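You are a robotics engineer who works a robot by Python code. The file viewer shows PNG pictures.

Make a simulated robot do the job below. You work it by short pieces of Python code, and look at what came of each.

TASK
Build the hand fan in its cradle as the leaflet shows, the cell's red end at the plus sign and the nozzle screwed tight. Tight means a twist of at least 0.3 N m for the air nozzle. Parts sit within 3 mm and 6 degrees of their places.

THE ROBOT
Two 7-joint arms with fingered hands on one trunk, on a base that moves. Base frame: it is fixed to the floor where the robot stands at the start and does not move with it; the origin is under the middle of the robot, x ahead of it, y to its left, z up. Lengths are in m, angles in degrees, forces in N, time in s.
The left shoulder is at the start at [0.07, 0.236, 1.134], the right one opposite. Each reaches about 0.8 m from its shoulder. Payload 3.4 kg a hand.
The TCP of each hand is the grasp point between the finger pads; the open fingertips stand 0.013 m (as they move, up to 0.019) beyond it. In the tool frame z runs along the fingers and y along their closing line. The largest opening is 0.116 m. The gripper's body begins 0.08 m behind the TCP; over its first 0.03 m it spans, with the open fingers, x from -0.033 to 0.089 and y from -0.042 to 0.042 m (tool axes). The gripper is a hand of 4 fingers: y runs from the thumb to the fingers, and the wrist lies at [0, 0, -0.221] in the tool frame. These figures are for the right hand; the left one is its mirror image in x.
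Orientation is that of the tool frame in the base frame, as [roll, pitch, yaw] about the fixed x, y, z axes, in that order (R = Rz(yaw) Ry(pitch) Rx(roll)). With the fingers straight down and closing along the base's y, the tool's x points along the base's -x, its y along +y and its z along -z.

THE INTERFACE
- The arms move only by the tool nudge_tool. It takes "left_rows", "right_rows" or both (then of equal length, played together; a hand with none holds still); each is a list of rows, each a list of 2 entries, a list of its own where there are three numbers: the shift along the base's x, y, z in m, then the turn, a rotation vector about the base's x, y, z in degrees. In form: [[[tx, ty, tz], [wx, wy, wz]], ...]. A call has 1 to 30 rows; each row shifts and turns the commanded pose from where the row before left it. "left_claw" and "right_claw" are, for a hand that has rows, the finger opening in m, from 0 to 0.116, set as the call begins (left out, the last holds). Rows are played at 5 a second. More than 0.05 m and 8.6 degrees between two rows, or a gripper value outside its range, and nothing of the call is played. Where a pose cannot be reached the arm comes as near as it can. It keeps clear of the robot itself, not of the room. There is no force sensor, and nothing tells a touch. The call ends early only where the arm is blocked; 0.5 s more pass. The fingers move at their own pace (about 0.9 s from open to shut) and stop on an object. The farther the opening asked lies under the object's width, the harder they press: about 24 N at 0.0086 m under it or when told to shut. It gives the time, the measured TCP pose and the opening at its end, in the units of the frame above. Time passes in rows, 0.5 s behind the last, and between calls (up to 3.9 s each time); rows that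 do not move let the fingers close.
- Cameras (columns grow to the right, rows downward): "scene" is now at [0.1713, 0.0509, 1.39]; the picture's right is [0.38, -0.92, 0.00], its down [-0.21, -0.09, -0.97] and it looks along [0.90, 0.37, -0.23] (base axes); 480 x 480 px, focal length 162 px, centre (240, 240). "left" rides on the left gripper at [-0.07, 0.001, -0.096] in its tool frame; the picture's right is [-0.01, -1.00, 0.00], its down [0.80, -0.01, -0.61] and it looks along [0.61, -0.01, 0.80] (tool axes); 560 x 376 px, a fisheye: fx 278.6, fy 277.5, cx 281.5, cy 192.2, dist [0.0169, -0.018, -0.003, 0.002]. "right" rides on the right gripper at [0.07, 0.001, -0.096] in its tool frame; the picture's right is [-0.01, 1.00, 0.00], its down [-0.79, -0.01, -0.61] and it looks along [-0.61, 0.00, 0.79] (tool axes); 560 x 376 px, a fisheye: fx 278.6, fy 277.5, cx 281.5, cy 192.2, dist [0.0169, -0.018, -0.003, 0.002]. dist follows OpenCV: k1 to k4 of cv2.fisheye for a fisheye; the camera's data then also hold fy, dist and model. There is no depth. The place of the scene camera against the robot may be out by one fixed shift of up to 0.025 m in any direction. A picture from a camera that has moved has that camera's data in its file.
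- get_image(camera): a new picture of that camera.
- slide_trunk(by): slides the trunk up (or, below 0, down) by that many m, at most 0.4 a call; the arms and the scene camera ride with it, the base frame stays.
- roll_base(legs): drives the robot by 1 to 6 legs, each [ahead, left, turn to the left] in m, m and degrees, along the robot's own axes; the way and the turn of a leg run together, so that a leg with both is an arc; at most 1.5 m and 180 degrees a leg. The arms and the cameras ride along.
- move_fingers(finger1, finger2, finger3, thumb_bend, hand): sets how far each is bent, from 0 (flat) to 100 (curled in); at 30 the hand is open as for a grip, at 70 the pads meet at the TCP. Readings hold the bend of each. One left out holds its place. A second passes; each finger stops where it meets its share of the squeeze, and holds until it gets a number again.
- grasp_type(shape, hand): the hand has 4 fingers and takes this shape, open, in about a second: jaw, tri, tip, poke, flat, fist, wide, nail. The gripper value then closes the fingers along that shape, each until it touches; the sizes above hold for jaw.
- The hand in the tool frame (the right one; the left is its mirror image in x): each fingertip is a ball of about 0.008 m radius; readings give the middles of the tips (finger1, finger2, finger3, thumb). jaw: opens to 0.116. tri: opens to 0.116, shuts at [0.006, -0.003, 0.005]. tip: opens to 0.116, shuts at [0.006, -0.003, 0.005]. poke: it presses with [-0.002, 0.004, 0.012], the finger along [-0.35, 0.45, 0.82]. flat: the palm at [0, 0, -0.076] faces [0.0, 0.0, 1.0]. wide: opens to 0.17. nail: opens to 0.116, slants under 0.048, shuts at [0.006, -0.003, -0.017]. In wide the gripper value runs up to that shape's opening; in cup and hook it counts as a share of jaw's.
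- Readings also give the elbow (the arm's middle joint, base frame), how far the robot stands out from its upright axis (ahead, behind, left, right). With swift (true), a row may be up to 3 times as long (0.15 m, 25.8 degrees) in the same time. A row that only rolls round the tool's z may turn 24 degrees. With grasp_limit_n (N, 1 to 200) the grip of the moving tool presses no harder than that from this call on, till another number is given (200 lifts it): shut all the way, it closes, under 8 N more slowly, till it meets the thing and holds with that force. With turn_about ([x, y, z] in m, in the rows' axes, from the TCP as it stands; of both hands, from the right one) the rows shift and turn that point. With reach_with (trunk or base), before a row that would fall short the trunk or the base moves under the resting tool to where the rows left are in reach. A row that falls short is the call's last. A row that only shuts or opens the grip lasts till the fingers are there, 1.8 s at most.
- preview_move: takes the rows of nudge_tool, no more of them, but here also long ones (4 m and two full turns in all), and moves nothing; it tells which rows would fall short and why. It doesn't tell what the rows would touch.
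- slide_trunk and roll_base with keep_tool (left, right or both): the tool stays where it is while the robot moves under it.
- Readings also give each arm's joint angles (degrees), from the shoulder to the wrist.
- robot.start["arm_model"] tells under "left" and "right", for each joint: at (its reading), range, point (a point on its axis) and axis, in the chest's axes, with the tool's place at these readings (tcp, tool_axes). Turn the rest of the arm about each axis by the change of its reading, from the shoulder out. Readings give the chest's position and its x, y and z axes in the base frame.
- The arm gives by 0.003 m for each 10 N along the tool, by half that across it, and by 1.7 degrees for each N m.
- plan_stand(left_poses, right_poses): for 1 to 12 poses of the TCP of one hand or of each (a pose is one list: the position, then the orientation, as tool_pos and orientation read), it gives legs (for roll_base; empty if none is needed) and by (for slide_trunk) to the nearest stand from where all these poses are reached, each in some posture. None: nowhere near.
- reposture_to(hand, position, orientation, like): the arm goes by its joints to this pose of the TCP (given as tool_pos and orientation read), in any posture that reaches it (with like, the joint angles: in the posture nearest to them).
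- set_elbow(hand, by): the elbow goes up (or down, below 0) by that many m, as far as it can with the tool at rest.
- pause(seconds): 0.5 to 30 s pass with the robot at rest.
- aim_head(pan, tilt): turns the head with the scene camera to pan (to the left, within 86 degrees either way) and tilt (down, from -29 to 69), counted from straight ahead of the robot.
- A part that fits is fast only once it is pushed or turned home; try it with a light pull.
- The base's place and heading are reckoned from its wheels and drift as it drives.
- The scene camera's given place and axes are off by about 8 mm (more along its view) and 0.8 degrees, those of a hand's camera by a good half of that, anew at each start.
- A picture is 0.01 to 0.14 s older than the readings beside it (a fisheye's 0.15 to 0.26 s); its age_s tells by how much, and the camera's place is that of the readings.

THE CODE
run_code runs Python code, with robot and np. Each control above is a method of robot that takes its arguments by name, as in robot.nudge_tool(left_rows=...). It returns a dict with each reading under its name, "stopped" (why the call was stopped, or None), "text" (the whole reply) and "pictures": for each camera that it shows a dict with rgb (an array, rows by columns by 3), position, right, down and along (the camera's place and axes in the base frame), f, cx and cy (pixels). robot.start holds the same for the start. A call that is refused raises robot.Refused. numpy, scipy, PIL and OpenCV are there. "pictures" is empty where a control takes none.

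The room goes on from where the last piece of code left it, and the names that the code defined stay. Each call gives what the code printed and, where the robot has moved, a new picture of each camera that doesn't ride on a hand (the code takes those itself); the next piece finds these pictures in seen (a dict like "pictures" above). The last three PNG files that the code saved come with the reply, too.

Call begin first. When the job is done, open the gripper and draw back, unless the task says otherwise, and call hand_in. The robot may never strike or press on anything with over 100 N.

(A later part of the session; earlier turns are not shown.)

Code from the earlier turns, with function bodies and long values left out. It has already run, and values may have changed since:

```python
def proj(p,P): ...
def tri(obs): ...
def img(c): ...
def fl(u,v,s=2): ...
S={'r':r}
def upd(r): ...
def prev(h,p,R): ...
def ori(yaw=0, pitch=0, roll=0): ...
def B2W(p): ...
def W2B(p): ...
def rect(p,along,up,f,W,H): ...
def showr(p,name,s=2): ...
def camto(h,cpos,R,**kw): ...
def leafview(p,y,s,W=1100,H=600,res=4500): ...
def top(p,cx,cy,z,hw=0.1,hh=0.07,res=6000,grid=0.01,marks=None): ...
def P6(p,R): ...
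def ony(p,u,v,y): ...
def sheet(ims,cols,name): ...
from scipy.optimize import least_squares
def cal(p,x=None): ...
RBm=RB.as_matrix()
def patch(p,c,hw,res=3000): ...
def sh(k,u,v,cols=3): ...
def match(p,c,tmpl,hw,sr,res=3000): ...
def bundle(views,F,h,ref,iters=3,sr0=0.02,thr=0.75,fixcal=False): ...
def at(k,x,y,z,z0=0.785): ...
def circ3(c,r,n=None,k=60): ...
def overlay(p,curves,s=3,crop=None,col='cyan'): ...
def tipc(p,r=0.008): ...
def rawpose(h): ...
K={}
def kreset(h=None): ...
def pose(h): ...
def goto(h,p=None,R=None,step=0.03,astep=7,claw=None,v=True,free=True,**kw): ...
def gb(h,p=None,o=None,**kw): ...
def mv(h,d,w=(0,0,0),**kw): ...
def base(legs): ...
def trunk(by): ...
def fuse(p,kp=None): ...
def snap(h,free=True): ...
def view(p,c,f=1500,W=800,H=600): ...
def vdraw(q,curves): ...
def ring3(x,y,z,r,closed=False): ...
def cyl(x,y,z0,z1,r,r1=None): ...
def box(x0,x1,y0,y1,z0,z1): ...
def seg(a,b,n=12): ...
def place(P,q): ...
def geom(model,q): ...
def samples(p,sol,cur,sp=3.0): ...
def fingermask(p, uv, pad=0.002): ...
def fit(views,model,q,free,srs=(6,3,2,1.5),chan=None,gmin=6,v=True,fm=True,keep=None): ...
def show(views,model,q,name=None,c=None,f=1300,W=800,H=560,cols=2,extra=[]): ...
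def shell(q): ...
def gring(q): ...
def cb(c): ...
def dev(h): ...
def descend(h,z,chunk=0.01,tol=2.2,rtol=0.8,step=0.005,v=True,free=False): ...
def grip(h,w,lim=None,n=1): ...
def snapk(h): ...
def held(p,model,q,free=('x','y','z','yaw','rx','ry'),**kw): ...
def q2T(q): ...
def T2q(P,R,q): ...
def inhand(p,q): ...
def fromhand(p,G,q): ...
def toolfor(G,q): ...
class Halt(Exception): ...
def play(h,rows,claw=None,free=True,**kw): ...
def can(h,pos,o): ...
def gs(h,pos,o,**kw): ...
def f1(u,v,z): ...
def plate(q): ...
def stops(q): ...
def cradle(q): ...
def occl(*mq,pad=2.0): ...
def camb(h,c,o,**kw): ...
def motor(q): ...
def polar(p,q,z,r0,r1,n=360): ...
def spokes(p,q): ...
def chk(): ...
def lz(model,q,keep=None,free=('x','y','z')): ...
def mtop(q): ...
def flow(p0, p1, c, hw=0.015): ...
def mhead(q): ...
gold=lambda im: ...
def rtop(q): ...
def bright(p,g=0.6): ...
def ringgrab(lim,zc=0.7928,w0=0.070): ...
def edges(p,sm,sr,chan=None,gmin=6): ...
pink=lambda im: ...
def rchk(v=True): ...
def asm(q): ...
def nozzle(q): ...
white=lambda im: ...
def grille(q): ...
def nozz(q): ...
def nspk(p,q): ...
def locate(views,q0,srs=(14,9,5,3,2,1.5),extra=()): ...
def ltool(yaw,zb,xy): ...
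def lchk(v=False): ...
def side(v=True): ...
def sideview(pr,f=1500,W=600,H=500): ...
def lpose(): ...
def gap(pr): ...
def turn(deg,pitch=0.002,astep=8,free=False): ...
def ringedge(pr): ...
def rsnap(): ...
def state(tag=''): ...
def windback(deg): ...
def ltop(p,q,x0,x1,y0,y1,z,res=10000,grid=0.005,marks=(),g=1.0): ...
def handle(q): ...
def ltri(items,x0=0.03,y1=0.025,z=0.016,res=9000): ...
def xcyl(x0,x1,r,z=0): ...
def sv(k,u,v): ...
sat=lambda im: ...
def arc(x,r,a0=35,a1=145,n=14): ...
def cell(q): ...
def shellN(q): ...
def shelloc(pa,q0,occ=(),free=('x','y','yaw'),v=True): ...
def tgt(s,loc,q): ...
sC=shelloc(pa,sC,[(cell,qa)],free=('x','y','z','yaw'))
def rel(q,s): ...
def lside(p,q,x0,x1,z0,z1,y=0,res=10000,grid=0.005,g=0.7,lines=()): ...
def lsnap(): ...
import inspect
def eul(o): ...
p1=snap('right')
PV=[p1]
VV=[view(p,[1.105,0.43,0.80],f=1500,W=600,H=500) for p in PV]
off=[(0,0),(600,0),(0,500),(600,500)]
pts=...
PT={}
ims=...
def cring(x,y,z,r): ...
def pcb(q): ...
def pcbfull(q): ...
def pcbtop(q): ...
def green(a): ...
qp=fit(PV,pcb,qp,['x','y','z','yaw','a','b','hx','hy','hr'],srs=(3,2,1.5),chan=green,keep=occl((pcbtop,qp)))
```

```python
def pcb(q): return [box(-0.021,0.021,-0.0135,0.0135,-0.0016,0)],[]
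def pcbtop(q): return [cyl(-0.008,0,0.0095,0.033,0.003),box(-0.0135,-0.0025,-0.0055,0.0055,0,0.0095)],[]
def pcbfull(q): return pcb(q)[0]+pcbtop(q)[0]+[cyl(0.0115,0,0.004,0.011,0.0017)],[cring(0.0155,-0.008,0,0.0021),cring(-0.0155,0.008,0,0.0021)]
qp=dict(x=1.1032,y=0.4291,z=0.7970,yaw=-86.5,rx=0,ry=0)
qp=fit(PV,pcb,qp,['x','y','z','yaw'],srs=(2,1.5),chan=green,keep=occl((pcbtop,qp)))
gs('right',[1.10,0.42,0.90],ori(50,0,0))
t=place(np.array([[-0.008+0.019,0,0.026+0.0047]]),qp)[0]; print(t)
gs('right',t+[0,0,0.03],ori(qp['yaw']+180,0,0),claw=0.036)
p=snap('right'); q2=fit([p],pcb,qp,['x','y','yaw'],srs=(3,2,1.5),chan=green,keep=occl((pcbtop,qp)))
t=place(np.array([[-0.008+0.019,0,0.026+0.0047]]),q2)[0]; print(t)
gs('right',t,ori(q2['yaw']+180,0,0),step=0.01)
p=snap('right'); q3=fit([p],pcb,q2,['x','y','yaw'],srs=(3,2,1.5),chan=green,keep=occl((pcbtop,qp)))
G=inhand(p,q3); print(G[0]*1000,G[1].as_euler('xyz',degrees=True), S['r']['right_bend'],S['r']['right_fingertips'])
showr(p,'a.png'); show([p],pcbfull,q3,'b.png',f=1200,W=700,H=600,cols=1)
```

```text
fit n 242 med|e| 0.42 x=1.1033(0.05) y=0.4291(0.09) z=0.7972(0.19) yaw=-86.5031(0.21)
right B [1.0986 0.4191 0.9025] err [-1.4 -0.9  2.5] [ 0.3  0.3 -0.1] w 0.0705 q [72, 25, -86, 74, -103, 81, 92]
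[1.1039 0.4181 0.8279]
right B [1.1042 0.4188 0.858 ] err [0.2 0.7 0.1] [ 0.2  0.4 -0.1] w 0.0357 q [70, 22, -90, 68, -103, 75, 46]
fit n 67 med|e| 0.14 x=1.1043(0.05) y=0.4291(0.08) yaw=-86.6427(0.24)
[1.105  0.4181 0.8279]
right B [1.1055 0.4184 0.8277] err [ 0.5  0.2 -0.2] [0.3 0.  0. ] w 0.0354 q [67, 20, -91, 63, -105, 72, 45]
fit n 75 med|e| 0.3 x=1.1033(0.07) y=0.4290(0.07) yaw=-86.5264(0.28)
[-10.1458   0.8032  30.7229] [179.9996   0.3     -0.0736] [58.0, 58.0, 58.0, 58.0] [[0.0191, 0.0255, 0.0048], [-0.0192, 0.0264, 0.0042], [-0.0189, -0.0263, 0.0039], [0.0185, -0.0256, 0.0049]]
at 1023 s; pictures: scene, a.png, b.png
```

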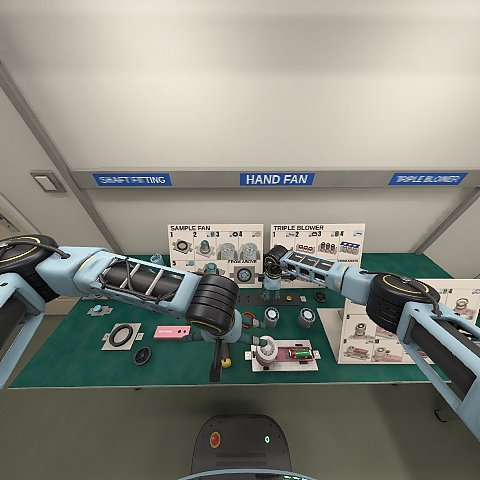

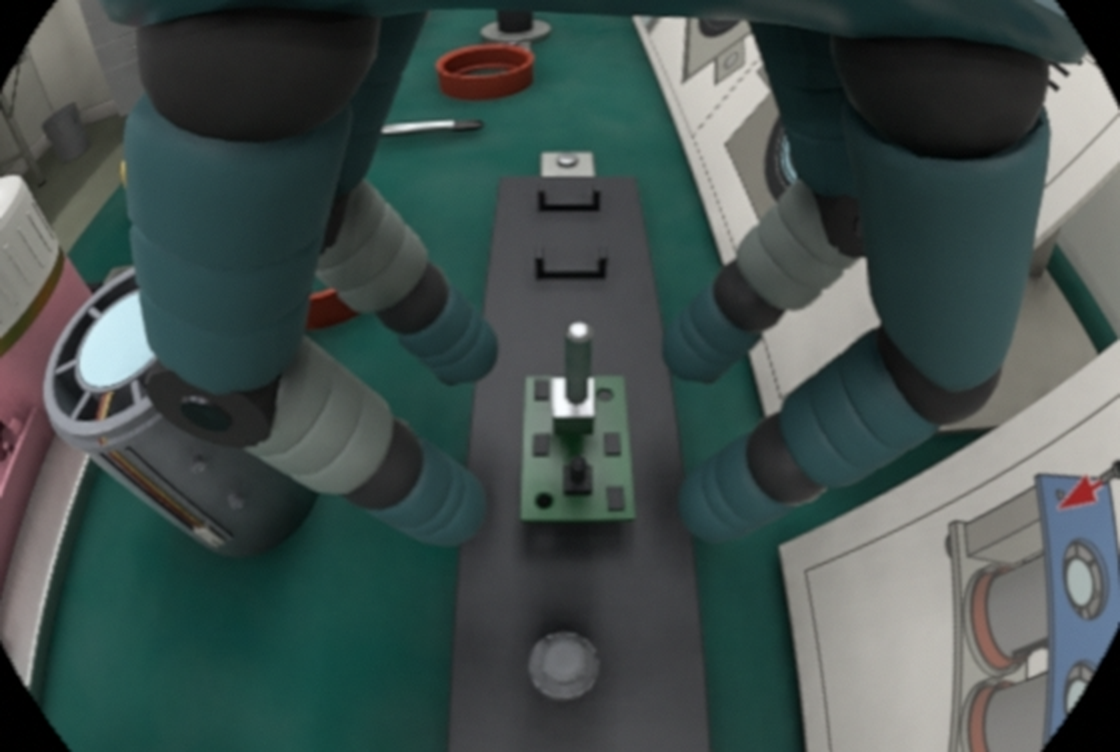

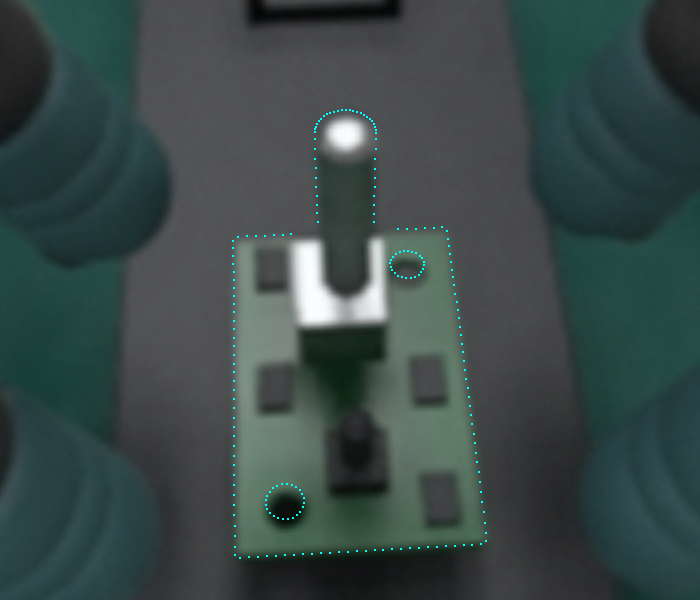

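```python
def tmove(h,d,**kw):
    p,R=pose(h); return goto(h,p+R.apply(np.array(d)/1000.),R,**kw)
tmove('right',[0.85,0.8,0])
grip('right',0.0354,lim=20)
def fing(h,**kw):
    r=upd(robot.move_fingers(hand=h,**kw)); print('bend',r[h+'_bend'],'w',r[h+'_gripper_width'],np.array(r[h+'_fingertips']).round(4).tolist(),r.get('stopped')); return r
fing('right',finger2=65,finger3=65)
pa=snap('right')
fing('right',finger2=78,finger3=78)
p=snap('right'); q4=held(p,pcb,q3,srs=(3,2,1.5),chan=green,keep=occl((pcbtop,q3)))
G=inhand(p,q4); print(G[0]*1000,G[1].as_euler('xyz',degrees=True))
showr(p,'a.png'); sheet(show([pa],pcbfull,q3,f=1200,W=600,H=600)+show([p],pcbfull,q4,f=1200,W=600,H=600),2,'b.png')
```

```text
right B [1.1035 0.4157 0.8282] err [-0.9 -1.6  0.4] [ 0.2 -0.1  0. ] w 0.0354 q [67, 20, -91, 63, -105, 72, 45]
grip 0.0354 [[0.0191, 0.0255, 0.0048], [-0.0192, 0.0264, 0.0042], [-0.0189, -0.0263, 0.0039], [0.0185, -0.0256, 0.0049]] dev [-0.6 -1.1  0.7] [0.1 0.1 0. ]
bend [58.0, 65.0, 65.0, 58.0] w 0.0365 [[0.0191, 0.0255, 0.0048], [-0.0189, 0.0161, 0.0052], [-0.0183, -0.0162, 0.0051], [0.0185, -0.0256, 0.0049]] None
bend [58.0, 71.0, 70.0, 58.0] w 0.0365 [[0.0191, 0.0255, 0.0048], [-0.0192, 0.0077, 0.0029], [-0.0186, -0.0077, 0.0027], [0.0185, -0.0256, 0.0049]] None
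fit n 59 med|e| 0.11 x=1.1025(0.06) y=0.4314(0.25) z=0.7966(0.52) yaw=-86.3130(0.30) rx=4.1737(2.52) ry=0.3344(1.63)
[-14.8857   0.2799  31.6111] [179.933   -3.8866  -0.2845]
at 1027 s; pictures: scene, a.png, b.png
```

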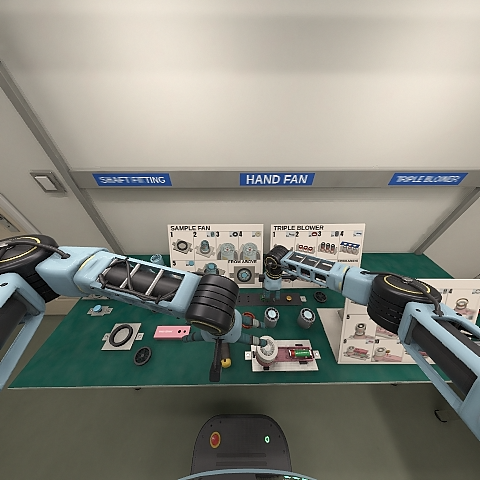

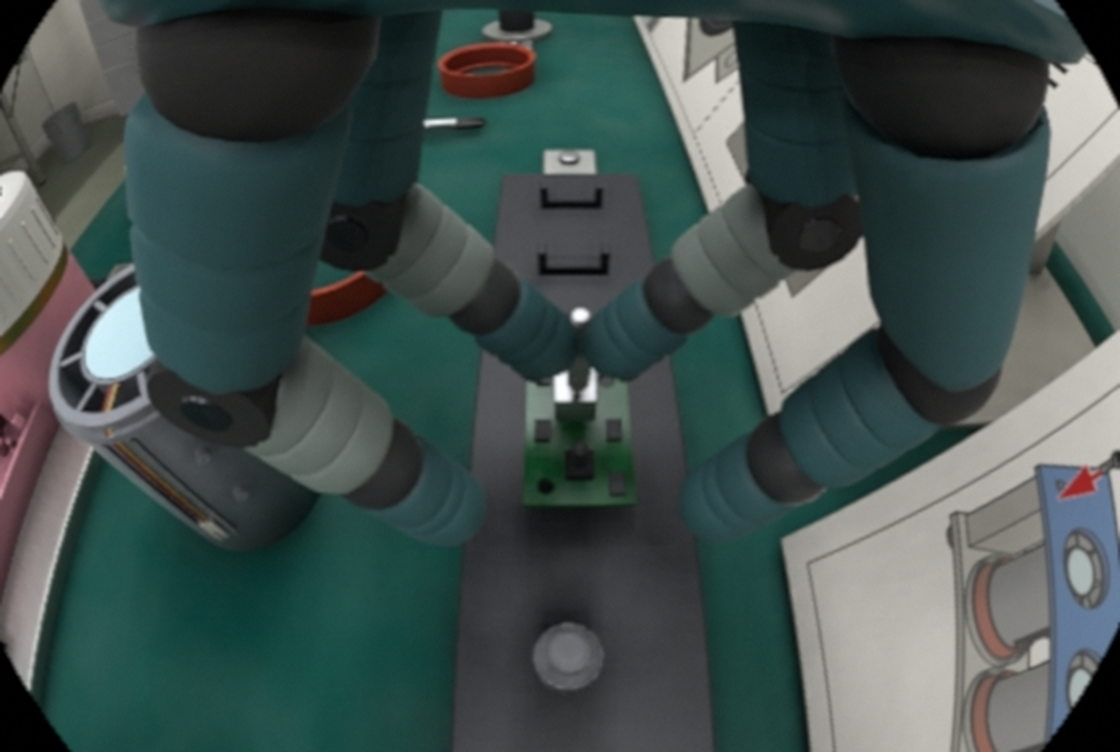

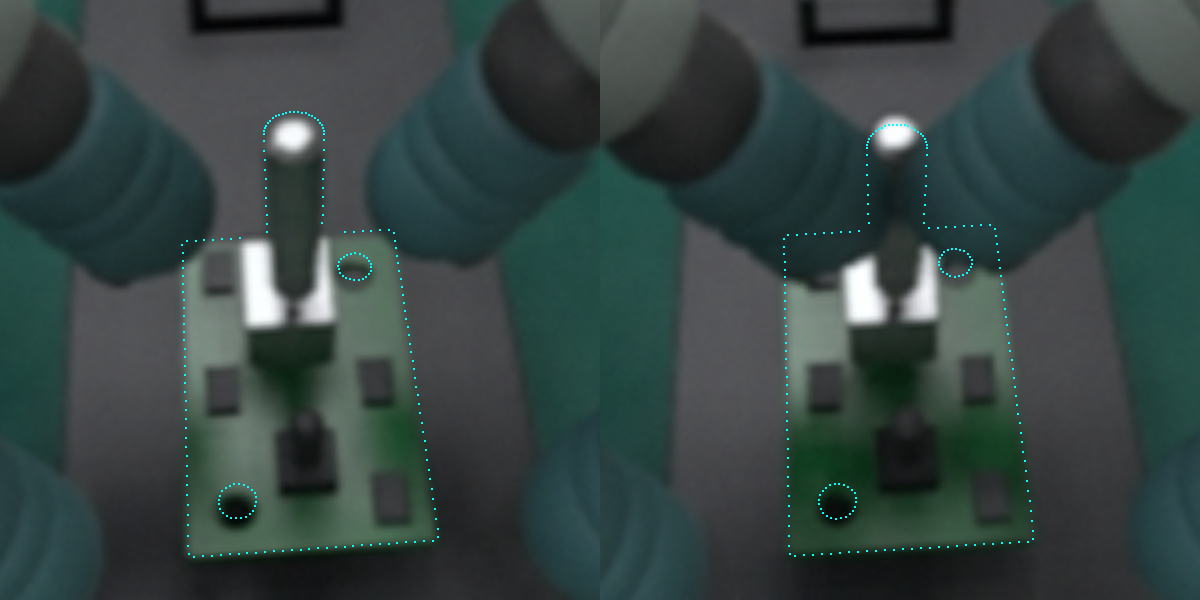

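```python
qa=fit([pa],pcb,q3,['x','y','yaw'],srs=(3,2,1.5),chan=green,keep=occl((pcbtop,q3))); print('before',inhand(pa,qa)[0]*1000)
pb=snap('right'); qb=held(pb,pcb,q4,free=('x','y','yaw'),srs=(3,2,1.5),chan=green,keep=occl((pcbtop,q3))); print('now',inhand(pb,qb)[0]*1000)
fing('right',finger2=68,finger3=68)
fing('right',finger2=64,finger3=64)
p=snap('right'); q5=fit([p],pcb,dict(q3,y=q4['y']),['x','y','yaw'],srs=(5,3,2,1.5),chan=green,keep=occl((pcbtop,q3)))
G=inhand(p,q5); print(G[0]*1000,G[1].as_euler('xyz',degrees=True))
ims=show([pb],pcbfull,qb,f=1200,W=600,H=600)+show([p],pcbfull,q5,f=1200,W=600,H=600,extra=[W2B(c) if False else c@RBm for c in tipc(p)])
sheet(ims,2,'b.png')
```

```text
fit n 59 med|e| 0.18 x=1.1031(0.07) y=0.4288(0.06) yaw=-86.7494(0.26)
before [-12.3083  -0.149   31.0649]
fit n 58 med|e| 0.11 x=1.1025(0.05) y=0.4314(0.07) yaw=-86.3907(0.23)
now [-14.9077   0.2872  31.6112]
bend [58.0, 68.0, 68.0, 58.0] w 0.0365 [[0.0191, 0.0255, 0.0048], [-0.0191, 0.0102, 0.0033], [-0.0193, -0.0114, 0.0043], [0.0185, -0.0256, 0.0049]] None
bend [58.0, 65.0, 64.0, 58.0] w 0.0365 [[0.0191, 0.0255, 0.0048], [-0.0198, 0.0159, 0.0045], [-0.0193, -0.0181, 0.0041], [0.0185, -0.0256, 0.0049]] None
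fit n 67 med|e| 0.22 x=1.1026(0.06) y=0.4310(0.07) yaw=-86.4149(0.23)
[-14.4494   0.2844  31.0761] [179.999    0.3     -0.1851]
at 1030 s; pictures: scene, b.png
```

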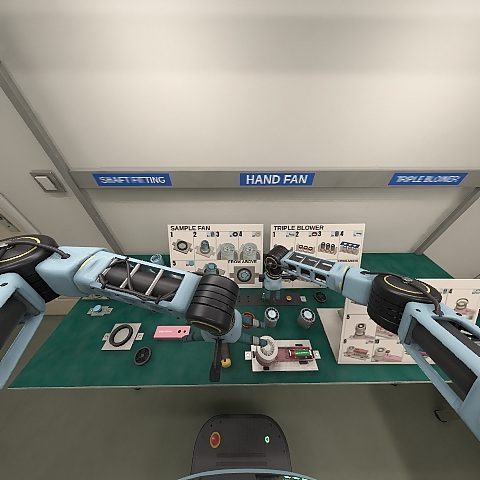

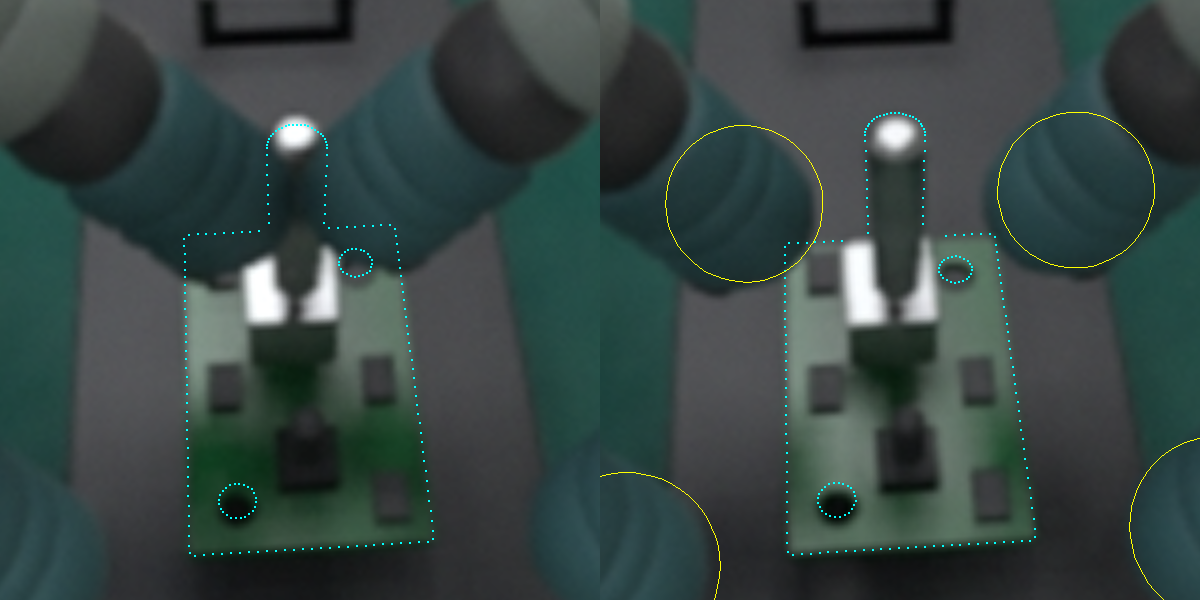

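```python
def centre(model,q,want,n=5,tol=0.3,**kw):
    for i in range(n):
        p=snap('right'); q=fit([p],model,q,['x','y','yaw'] if kw.get('yaw',True) else ['x','y'],srs=(3,2,1.5),v=False,**{k:v for k,v in kw.items() if k!='yaw'})
        g=inhand(p,q)[0]*1000; e=g[:2]-np.array(want); print('inhand',g.round(2),'err',e.round(2))
        if np.abs(e).max()<tol: break
        tmove('right',[e[0],e[1],0],v=False)
    return p,q
p,q5=centre(pcb,q5,[-11,0],chan=green,keep=occl((pcbtop,q5)))
grip('right',0.0354,lim=10)
fing('right',finger2=66,finger3=66)
pa=snap('right'); qa=fit([pa],pcb,q5,['x','y','yaw'],srs=(3,2,1.5),chan=green,keep=occl((pcbtop,q5))); print('before',inhand(pa,qa)[0]*1000)
fing('right',finger2=72,finger3=72)
p=snap('right'); q4=held(p,pcb,qa,free=('x','y','yaw'),srs=(3,2,1.5),chan=green,keep=occl((pcbtop,qa)))
G=inhand(p,q4); print(G[0]*1000,G[1].as_euler('xyz',degrees=True))
sheet(show([pa],pcbfull,qa,f=1200,W=600,H=600)+show([p],pcbfull,q4,f=1200,W=600,H=600),2,'b.png')
```

```text
inhand [-14.48   0.28  31.08] err [-3.48  0.28]
inhand [-10.48  -0.48  31.23] err [ 0.52 -0.48]
inhand [-10.43  -0.53  31.27] err [ 0.57 -0.53]
inhand [-11.11   0.71  30.75] err [-0.11  0.71]
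inhand [-10.55   0.12  31.28] err [0.45 0.12]
grip 0.0346 [[0.0191, 0.0255, 0.0048], [-0.0186, 0.0252, 0.0035], [-0.0197, -0.0251, 0.0051], [0.0185, -0.0256, 0.0049]] dev [ 0.5 -0.2  0.2] [-0.   0.1  0. ]
bend [58.0, 64.0, 65.0, 58.0] w 0.0365 [[0.0191, 0.0255, 0.0048], [-0.0192, 0.0165, 0.0051], [-0.0183, -0.0153, 0.0051], [0.0185, -0.0256, 0.0049]] None
fit n 61 med|e| 0.18 x=1.1026(0.06) y=0.4304(0.07) yaw=-86.5980(0.24)
before [-11.1916   0.5929  30.966 ]
bend [58.0, 69.0, 70.0, 58.0] w 0.0365 [[0.0191, 0.0255, 0.0048], [-0.0195, 0.0098, 0.0048], [-0.0185, -0.0081, 0.0036], [0.0185, -0.0256, 0.0049]] None
fit n 60 med|e| 0.15 x=1.1023(0.06) y=0.4311(0.06) yaw=-86.1122(0.24)
[-11.6517   0.8758  31.1465] [179.9974   0.3     -0.4878]
at 1039 s; pictures: scene, b.png
```

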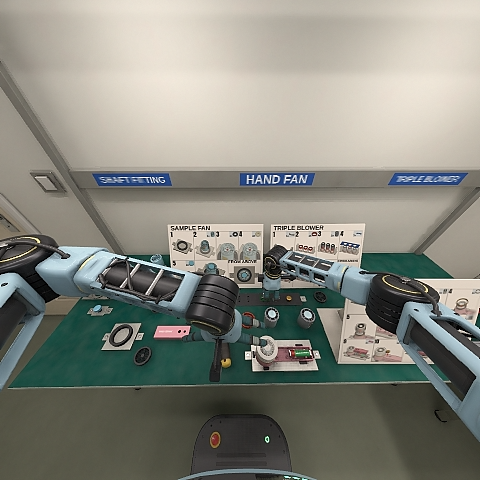

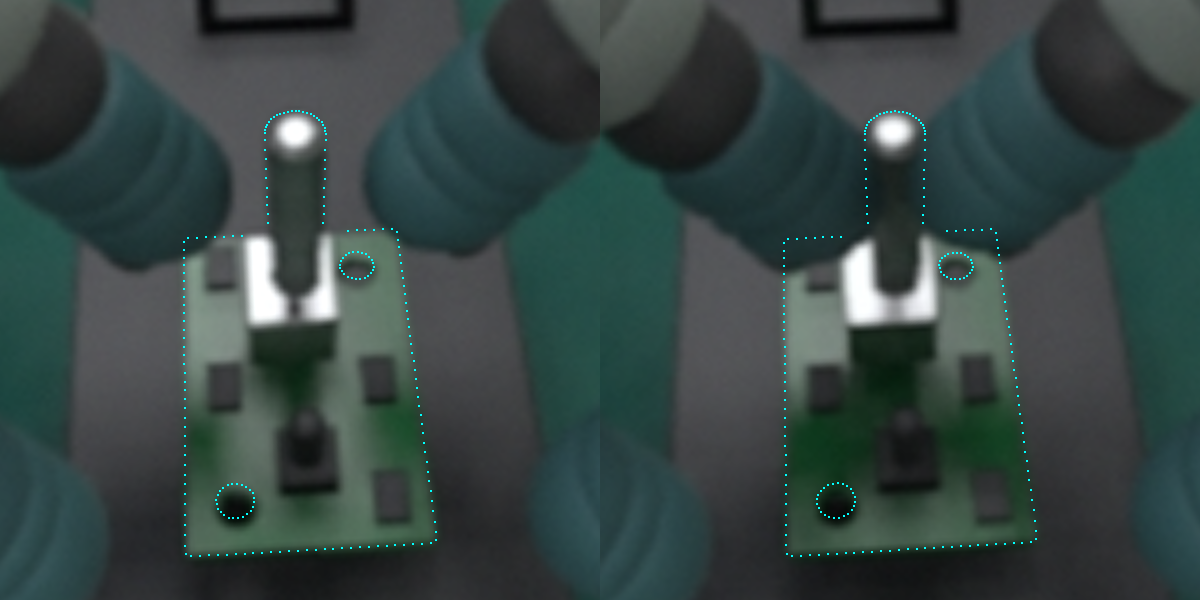

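```python
def pcbheld(G,free=('x','y','z','yaw','rx','ry'),p=None,v=True):
    p=p or snap('right'); q=fromhand(p,G,qp)
    q=held(p,pcb,q,free=free,srs=(3,2,1.5),chan=green,keep=occl((pcbtop,q)),v=v); G2=inhand(p,q)
    if v: print('G',(G2[0]*1000).round(2),G2[1].as_euler('xyz',degrees=True).round(2))
    return p,q,G2
Gp=G
mv('right',[0,0,10],step=0.004)
p,q,G1=pcbheld(Gp); ims=show([p],pcbfull,fromhand(p,Gp,qp),f=1200,W=600,H=600)
mv('right',[0,0,40],step=0.01)
p,q,G1=pcbheld(Gp); ims+=show([p],pcbfull,fromhand(p,Gp,qp),f=1200,W=600,H=600)
sheet(ims,2,'a.png'); showr(p,'b.png')
```

```text
right B [1.1026 0.4189 0.8373] err [-1.3  0.1 -0.9] [ 0. -0.  0.] w 0.0365 q [68, 21, -91, 65, -105, 73, 46]
fit n 59 med|e| 0.16 x=1.1035(0.07) y=0.4317(0.33) z=0.8048(0.51) yaw=-86.4416(0.31) rx=3.3421(2.67) ry=-5.1079(1.66)
G [-12.77  -1.34  32.59] [-174.79   -2.71   -0.29]
right B [1.1031 0.4194 0.8776] err [-0.5  0.6 -0.5] [ 0. -0.  0.] w 0.0365 q [73, 23, -91, 71, -102, 76, 48]
fit n 59 med|e| 0.17 x=1.1038(0.09) y=0.4327(0.30) z=0.8453(0.69) yaw=-86.4121(0.35) rx=7.4156(2.56) ry=-7.2751(2.29)
G [-13.35  -1.45  32.77] [-172.34   -6.63   -0.65]
at 1042 s; pictures: scene, a.png, b.png
```

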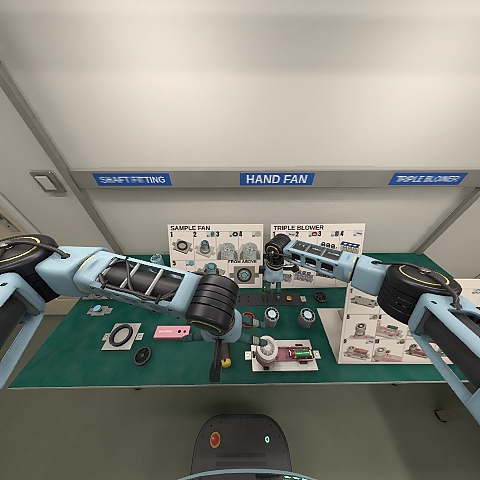

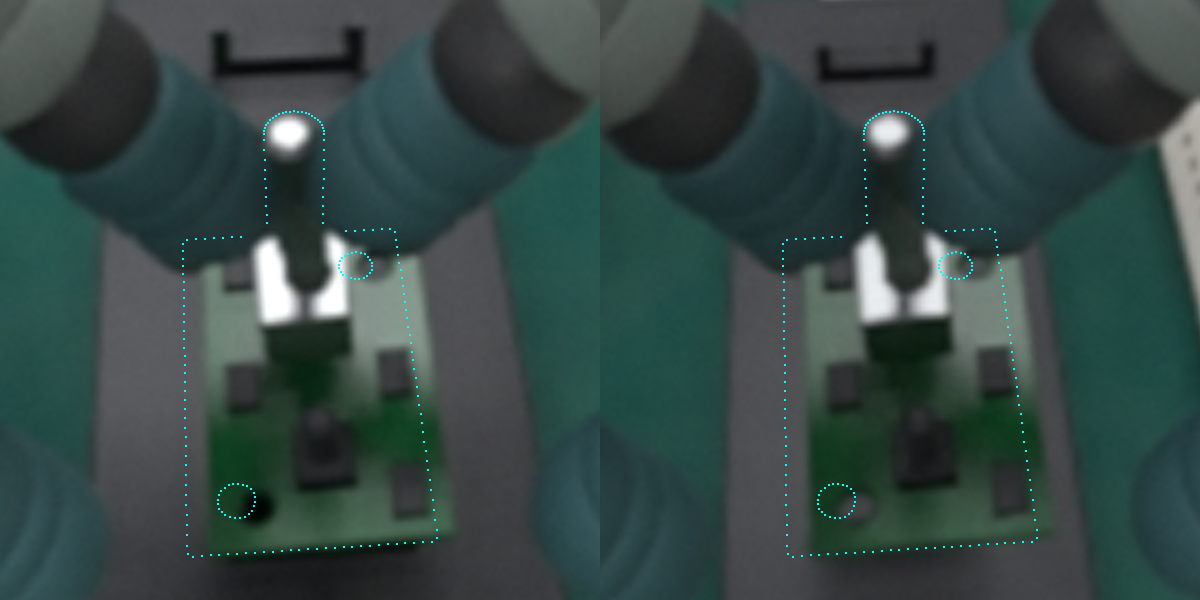

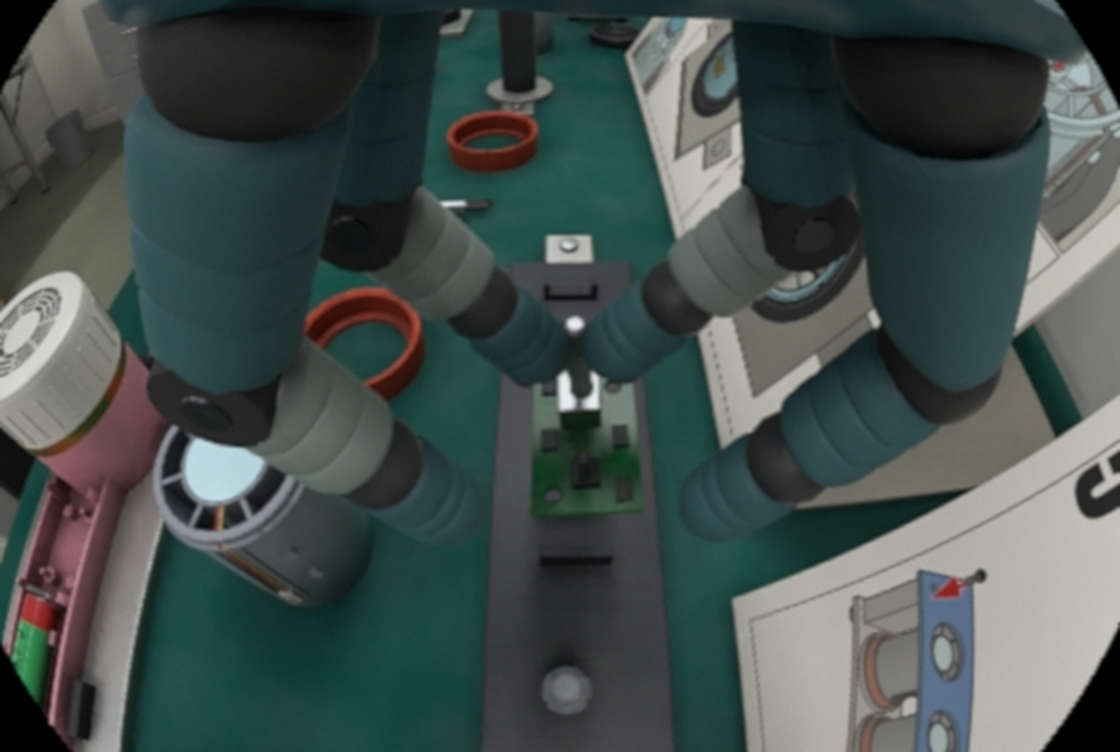

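```python
gs('right',[1.10,0.42,0.93],ori(93.3,0,0),step=0.015)
gs('right',[0.90,0.365,0.93],ori(93.3,0,0),step=0.015)
p,q,G1=pcbheld(Gp); ims=show([p],pcbfull,fromhand(p,Gp,qp),f=1200,W=600,H=600)
r=upd(robot.roll_base(legs=[[-0.14,-0.04,0]],keep_tool='right')); print(r['stopped']); upd(robot.pause(seconds=1)); kreset()
print(W2B(K['right']['p']),W2B(K['left']['p']),W2B(list(r['robot x, y, heading'][:2])+[0]))
p,q,G1=pcbheld(Gp); ims+=show([p],pcbfull,fromhand(p,Gp,qp),f=1200,W=600,H=600)
sheet(ims,2,'a.png'); showr(p,'b.png')
```

```text
right B [1.0998 0.4207 0.9295] err [-0.2  0.7 -0.5] [-0.4 -0.2  0. ] w 0.0365 q [77, 26, -89, 77, -100, 82, 51]
right B [0.9016 0.3648 0.9312] err [ 1.6 -0.2  1.2] [-0.4 -0.1  0. ] w 0.0365 q [73, 55, -94, 131, -109, 83, 77]
fit n 31 med|e| 0.24 x=0.9018(0.30) y=0.3777(1.36) z=0.8975(1.25) yaw=-86.7990(1.00) rx=-3.6395(9.09) ry=-7.1048(4.02)
G [-12.75  -1.58  32.6 ] [-173.2     3.62    0.34]
None
[0.9027 0.3663 0.9304] [0.7415 0.5211 0.9997] [0.425 0.466 0.   ]
fit n 30 med|e| 0.11 x=0.9035(0.20) y=0.3797(1.36) z=0.8974(1.07) yaw=-87.0072(0.85) rx=-1.2915(9.26) ry=-2.9469(3.20)
G [-13.65  -1.72  33.11] [-177.23    1.14    0.44]
at 1053 s; pictures: scene, a.png, b.png
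```

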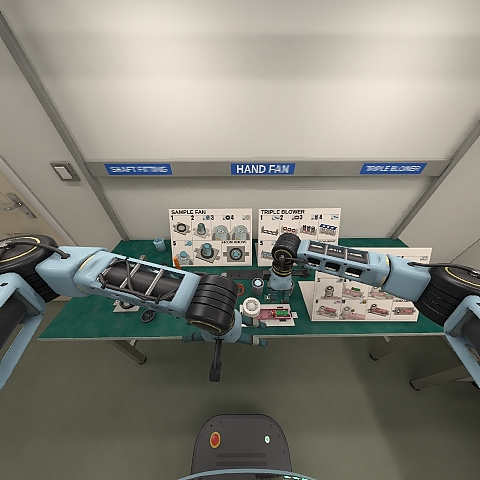

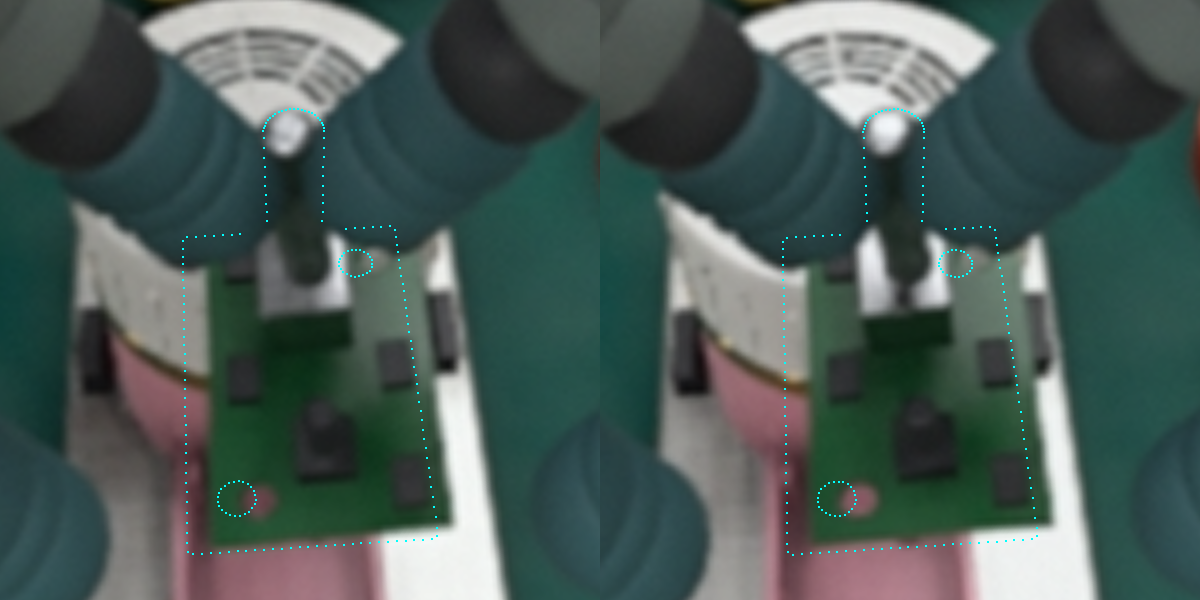

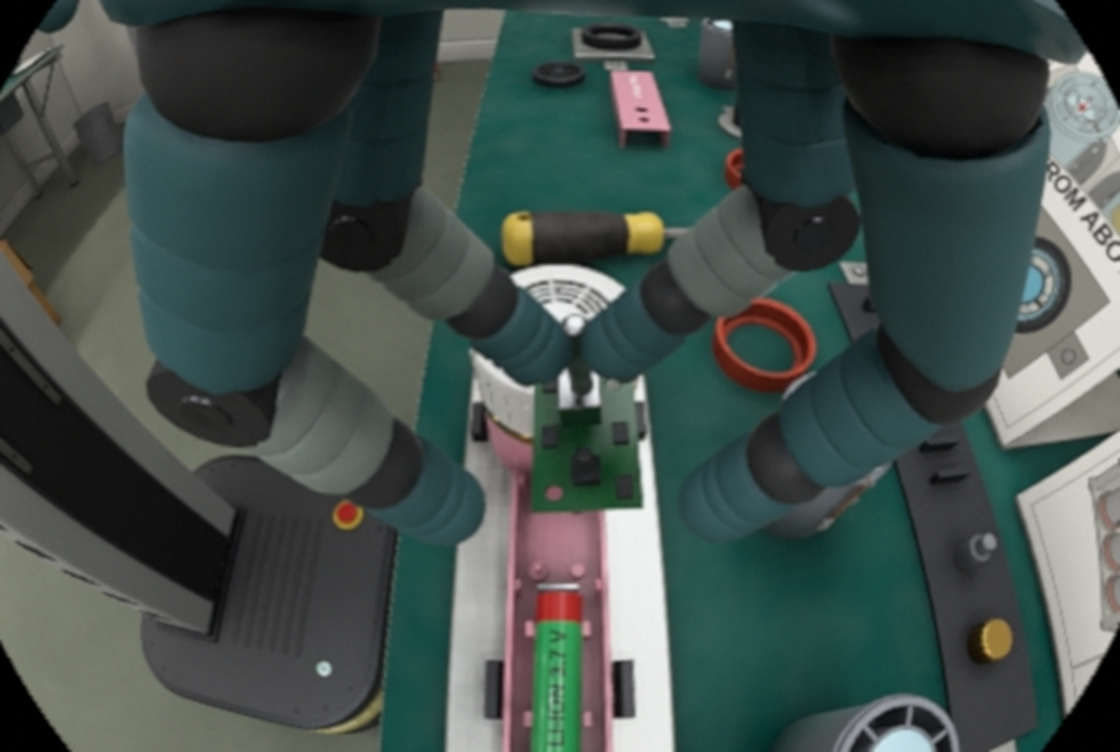

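```python
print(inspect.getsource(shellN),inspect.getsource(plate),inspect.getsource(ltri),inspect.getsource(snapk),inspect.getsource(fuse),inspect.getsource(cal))
gs('left',[0.755,0.40,0.86],ori(-185,-20,0))
gs('left',[0.788,0.372,0.812],ori(-177,-22,0),step=0.015)
gs('right',[0.90,0.345,0.90],ori(93.3,0,0),step=0.015)
gs('right',[0.90,0.345,0.865],ori(93.3,0,0),step=0.015)
pr=snap('right'); PL0=snap('left'); pl=PL0
qq=fromhand(pr,G1,qp)
s1=fit([pr],shellN,sC,['x','y','yaw'],srs=(12,8,5,3,2,1.5),chan=pink,gmin=5,keep=lambda p,uv,P:occl((pcbfull,qq),pad=3)(p,uv,P)&(P[:,2]<0.826))
showr(pl,'a.png'); sheet(show([pr],shellN,s1,f=600,W=600,H=700)+show([pl],shellN,dict(s1,z=s1['z']-0.0014),f=600,W=800,H=700),2,'b.png')
```

```text
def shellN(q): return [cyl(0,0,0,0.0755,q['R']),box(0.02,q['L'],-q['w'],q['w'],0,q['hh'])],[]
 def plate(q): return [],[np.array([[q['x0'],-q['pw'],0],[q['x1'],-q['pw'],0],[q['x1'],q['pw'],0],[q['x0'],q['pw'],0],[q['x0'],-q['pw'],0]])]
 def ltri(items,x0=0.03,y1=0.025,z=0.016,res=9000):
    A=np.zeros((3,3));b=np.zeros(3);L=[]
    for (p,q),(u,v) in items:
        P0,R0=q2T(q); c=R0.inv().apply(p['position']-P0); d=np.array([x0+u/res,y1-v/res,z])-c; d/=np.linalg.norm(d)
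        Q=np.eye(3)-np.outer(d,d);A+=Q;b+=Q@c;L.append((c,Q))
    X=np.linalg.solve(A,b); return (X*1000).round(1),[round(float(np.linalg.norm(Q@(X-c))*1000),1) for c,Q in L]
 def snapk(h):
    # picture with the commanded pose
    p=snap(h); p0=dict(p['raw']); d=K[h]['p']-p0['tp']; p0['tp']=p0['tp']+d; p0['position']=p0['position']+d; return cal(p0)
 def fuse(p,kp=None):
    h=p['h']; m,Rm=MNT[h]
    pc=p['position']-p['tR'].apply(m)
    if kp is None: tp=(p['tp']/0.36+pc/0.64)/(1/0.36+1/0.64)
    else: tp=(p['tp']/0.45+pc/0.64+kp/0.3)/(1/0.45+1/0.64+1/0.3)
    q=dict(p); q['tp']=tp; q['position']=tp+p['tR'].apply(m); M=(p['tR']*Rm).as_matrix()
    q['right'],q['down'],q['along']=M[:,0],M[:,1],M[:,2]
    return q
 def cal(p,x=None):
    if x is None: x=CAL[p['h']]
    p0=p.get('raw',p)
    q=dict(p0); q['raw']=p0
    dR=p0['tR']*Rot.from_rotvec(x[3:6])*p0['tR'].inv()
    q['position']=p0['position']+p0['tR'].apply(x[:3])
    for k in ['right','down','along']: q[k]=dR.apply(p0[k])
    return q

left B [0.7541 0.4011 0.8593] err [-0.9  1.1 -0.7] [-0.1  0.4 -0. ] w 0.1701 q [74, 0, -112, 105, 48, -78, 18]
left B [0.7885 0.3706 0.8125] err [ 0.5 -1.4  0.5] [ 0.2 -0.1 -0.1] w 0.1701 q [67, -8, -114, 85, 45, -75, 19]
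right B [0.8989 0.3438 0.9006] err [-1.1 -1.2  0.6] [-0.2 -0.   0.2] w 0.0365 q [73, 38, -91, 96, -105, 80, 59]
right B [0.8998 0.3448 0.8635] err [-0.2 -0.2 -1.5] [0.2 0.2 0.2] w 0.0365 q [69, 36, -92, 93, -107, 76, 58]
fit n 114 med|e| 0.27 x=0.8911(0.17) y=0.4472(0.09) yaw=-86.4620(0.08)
at 1059 s; pictures: scene, a.png, b.png
```

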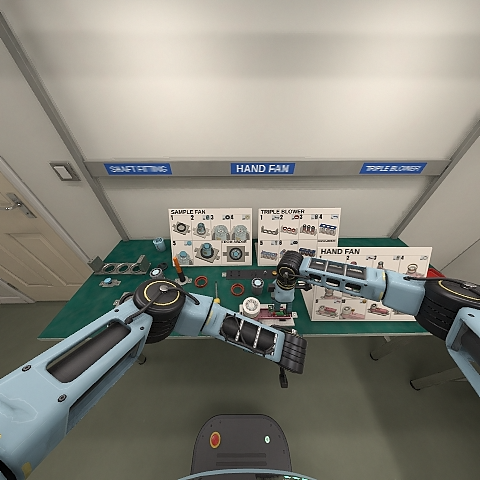

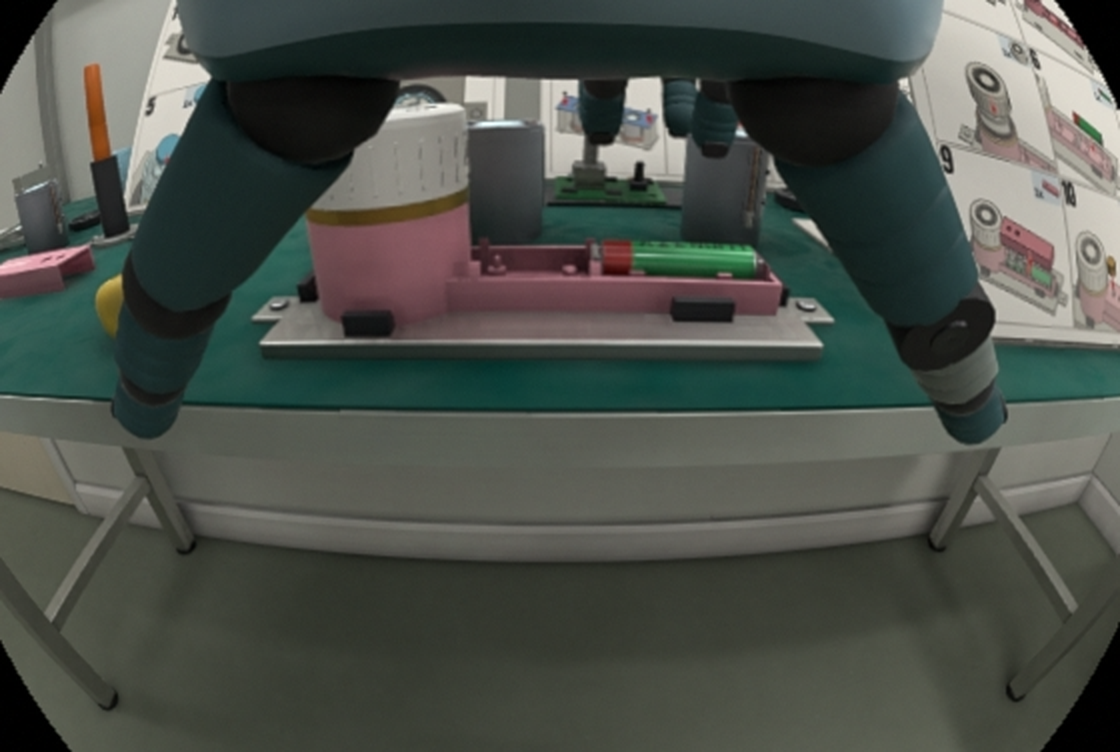

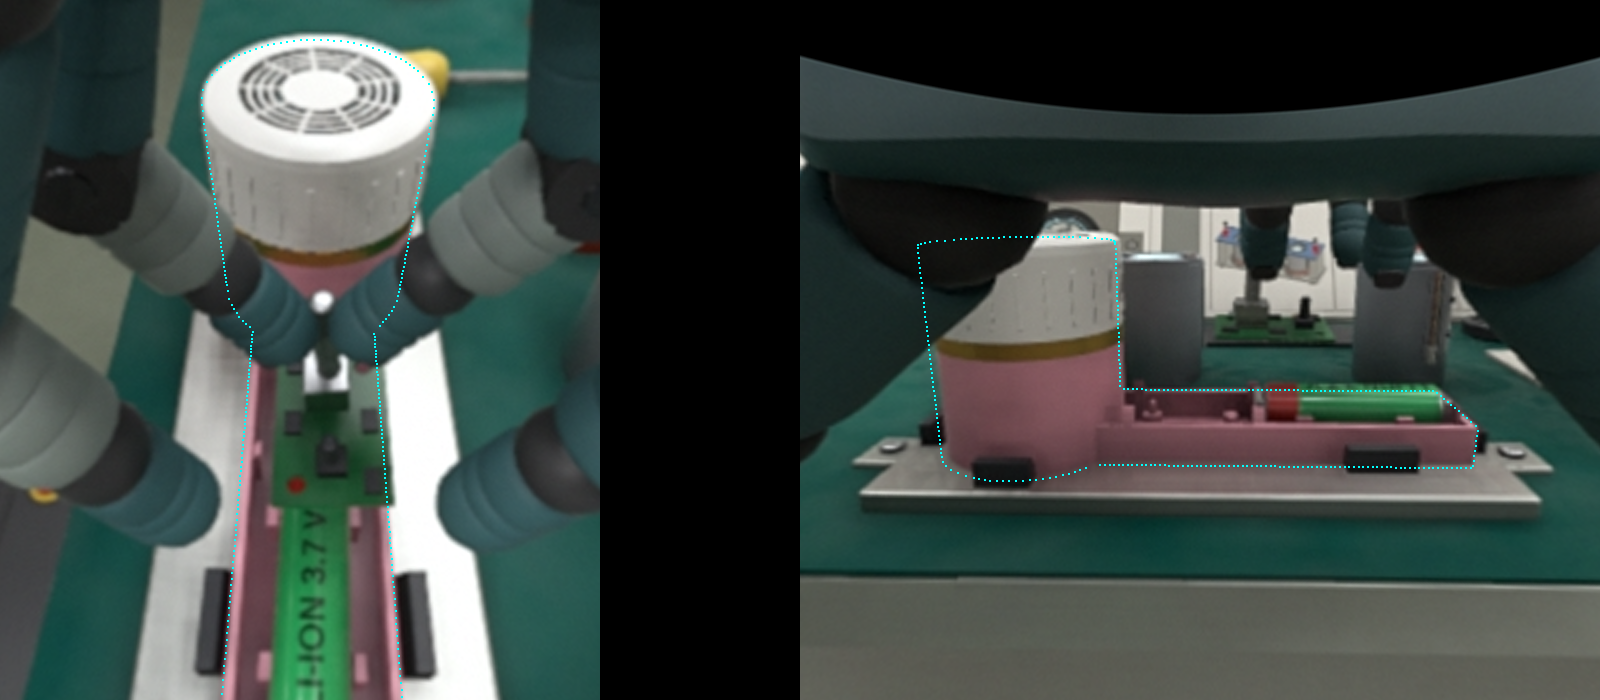

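```python
sC=s1
sl=fit([pl],shellN,dict(s1,z=s1['z']-0.0014),['x','y','z'],srs=(5,3,2,1.5),chan=pink,gmin=4,keep=lambda p,uv,P:(P[:,2]<0.822))
def align(p,sa,sb):
    Pa,Ra=q2T(sa);Pb,Rb=q2T(sb);R=Rb*Ra.inv(); q=dict(p); q['position']=R.apply(p['position']-Pa)+Pb
    for k in ('right','down','along'): q[k]=R.apply(p[k])
    q.pop('tips',None); return q
pla=align(pl,sl,sC)
qq=fromhand(pr,G1,qp); print(rel(qq,sC),qq)
c=[qq['x'],qq['y'],qq['z']+0.01]
Va=view(bright(pr,0.7),c,f=1400,W=600,H=700); Vb=view(bright(pla,0.7),c,f=2600,W=900,H=700)
sheet([Va['rgb'],Vb['rgb']],2,'a.png')
```

```text
fit n 104 med|e| 0.24 x=0.8937(0.29) y=0.4463(0.15) z=0.7871(0.16)
(array([89.2,  4. , 43.6]), np.float64(-0.46)) {'x': np.float64(0.9006684791745097), 'y': np.float64(0.35846354782441897), 'z': np.float64(0.8313433388644719), 'yaw': np.float64(-86.91732922888308), 'rx': np.float64(-0.7998369911409723), 'ry': np.float64(-2.718908007633834)}
at 1059 s; pictures: a.png
```

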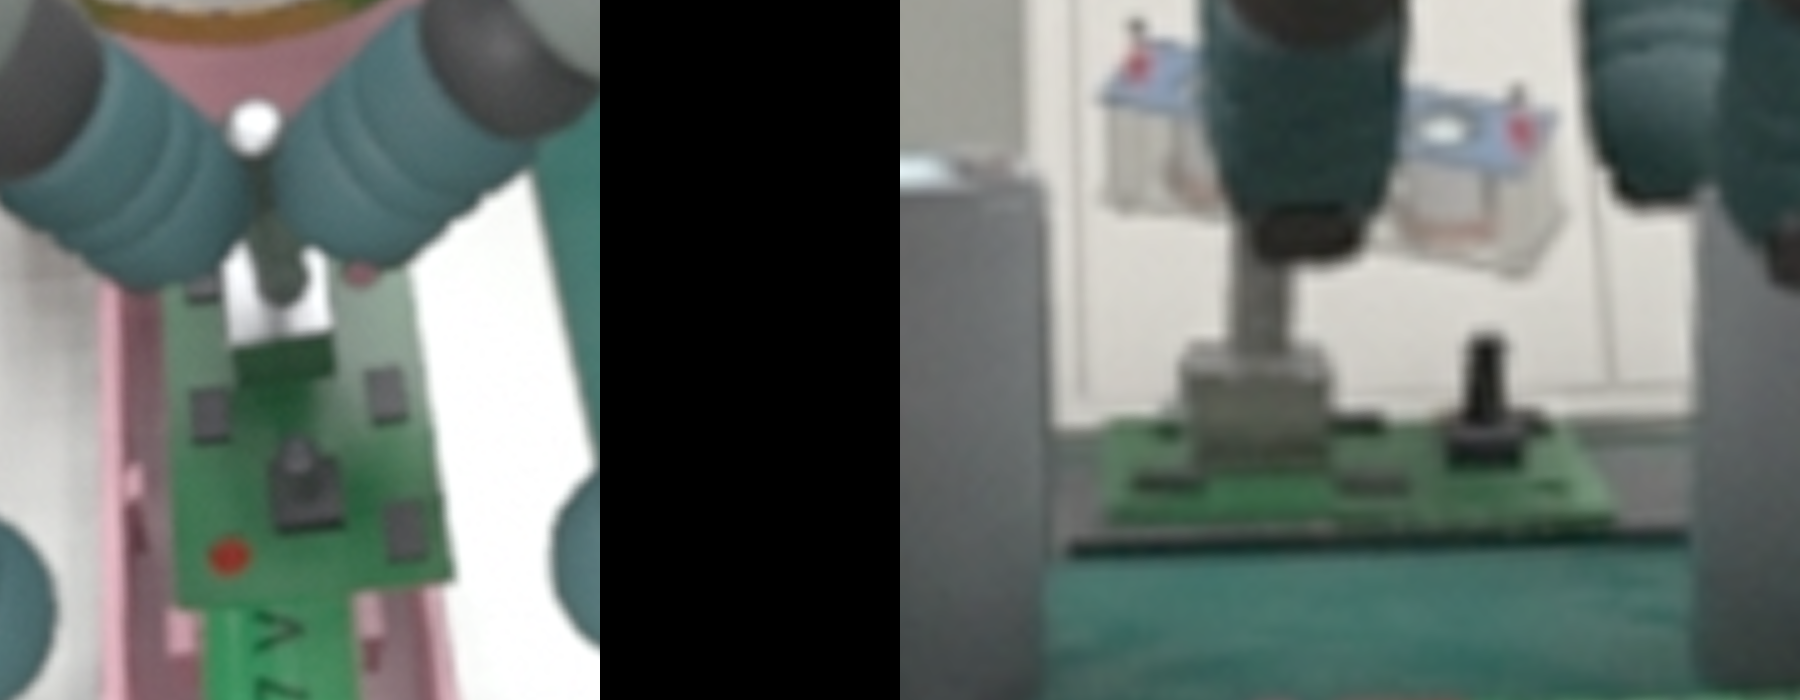

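```python
def pnp(obs,q,extra=None,wl=1.0):
    keys=['x','y','z','yaw','rx','ry']; sc=np.array([.001,.001,.001,1,1,1])
    def mk(x): return dict(q,**{k:q.get(k,0)+x[i]*sc[i] for i,k in enumerate(keys)})
    def res(x):
        qq=mk(x); r=[(proj(V,place(np.array([L])/1000.,qq)@RBm.T)[0]-np.array(u))/s for V,L,u,s in obs]
        if extra: r+=[(proj(V,place(np.array([L])/1000.,qq)@RBm.T+x[6:9]*0.001)[0]-np.array(u))/s for V,L,u,s in extra]+[x[6:9]/wl]
        return np.concatenate(r)
    s=least_squares(res,np.zeros(9 if extra else 6)); C=np.linalg.inv(s.jac.T@s.jac)
    print('res',s.fun.round(1).tolist(),'sd',np.sqrt(np.diag(C)).round(2),'off',s.x[6:].round(2)); return mk(s.x)
oR=[((21,-13.5,-1.6),(178,611)),((21,13.5,-1.6),(454,580)),((15.5,-8,-0.5),(229,556)),((-15.5,8,-0.8),(359,273)),((-8,0,33),(254,125)),((11.5,0,11),(298,453)),((-2.5,-5.5,9.5),(232,344)),((-2.5,5.5,9.5),(331,331))]
oL=[((-21,-13.5,-1.6),(1110,521)),((21,-13.5,-1.6),(1617,522)),((-21,13.5,0),(1106,424)),((21,13.5,0),(1572,420)),((11.5,0,11),(1487,337)),((-13.5,-5.5,9.5),(1184,372)),((-2.5,-5.5,9.5),(1333,372))]
q6=pnp([(Va,L,u,3) for L,u in oR],qq); print(rel(q6,sC),q6['rx'],q6['ry'])
q6=pnp([(Va,L,u,3) for L,u in oR],qq,[(Vb,L,(u[0]-900,u[1]),4) for L,u in oL]); print(rel(q6,sC),q6['rx'],q6['ry'])
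Gp2=inhand(pr,q6); print(Gp2[0]*1000,Gp2[1].as_euler('xyz',degrees=True))
sheet(show([bright(pr,.7)],pcbfull,q6,f=1400,W=600,H=700)+show([bright(pla,.7)],pcbfull,q6,f=2600,W=900,H=700),2,'a.png')
```

```text
res [-0.4, 1.5, 0.7, 0.7, -0.2, -1.4, -1.0, 1.3, -0.4, 2.0, -0.8, -1.1, -1.0, -1.5, 3.0, -1.7] sd [0.15 0.41 0.71 0.5  0.79 0.59] off []
(array([88.9,  3.5, 43.3]), np.float64(0.28)) 0.5650007343721267 -4.985894432435701
res [-1.1, 1.4, 0.4, 1.3, -0.6, -1.5, -0.6, 1.0, 0.4, 2.0, -0.9, -0.9, -0.9, -1.8, 3.2, -1.7, -0.5, 2.1, 0.7, 0.4, -0.2, -1.0, -2.4, -0.8, -0.2, -0.1, 3.4, -0.3, -0.9, -0.4, -0.3, -0.1, 0.5] sd [0.13 0.33 0.54 0.39 0.37 0.44 0.84 0.35 0.56] off [-0.27 -0.13  0.45]
(array([89. ,  3.5, 43.6]), np.float64(-0.11)) 0.9825752493037981 -4.691758331842321
[-13.8216  -1.1956  33.0757] [-175.1575   -0.4997    0.0445]
at 1059 s; pictures: a.png
```

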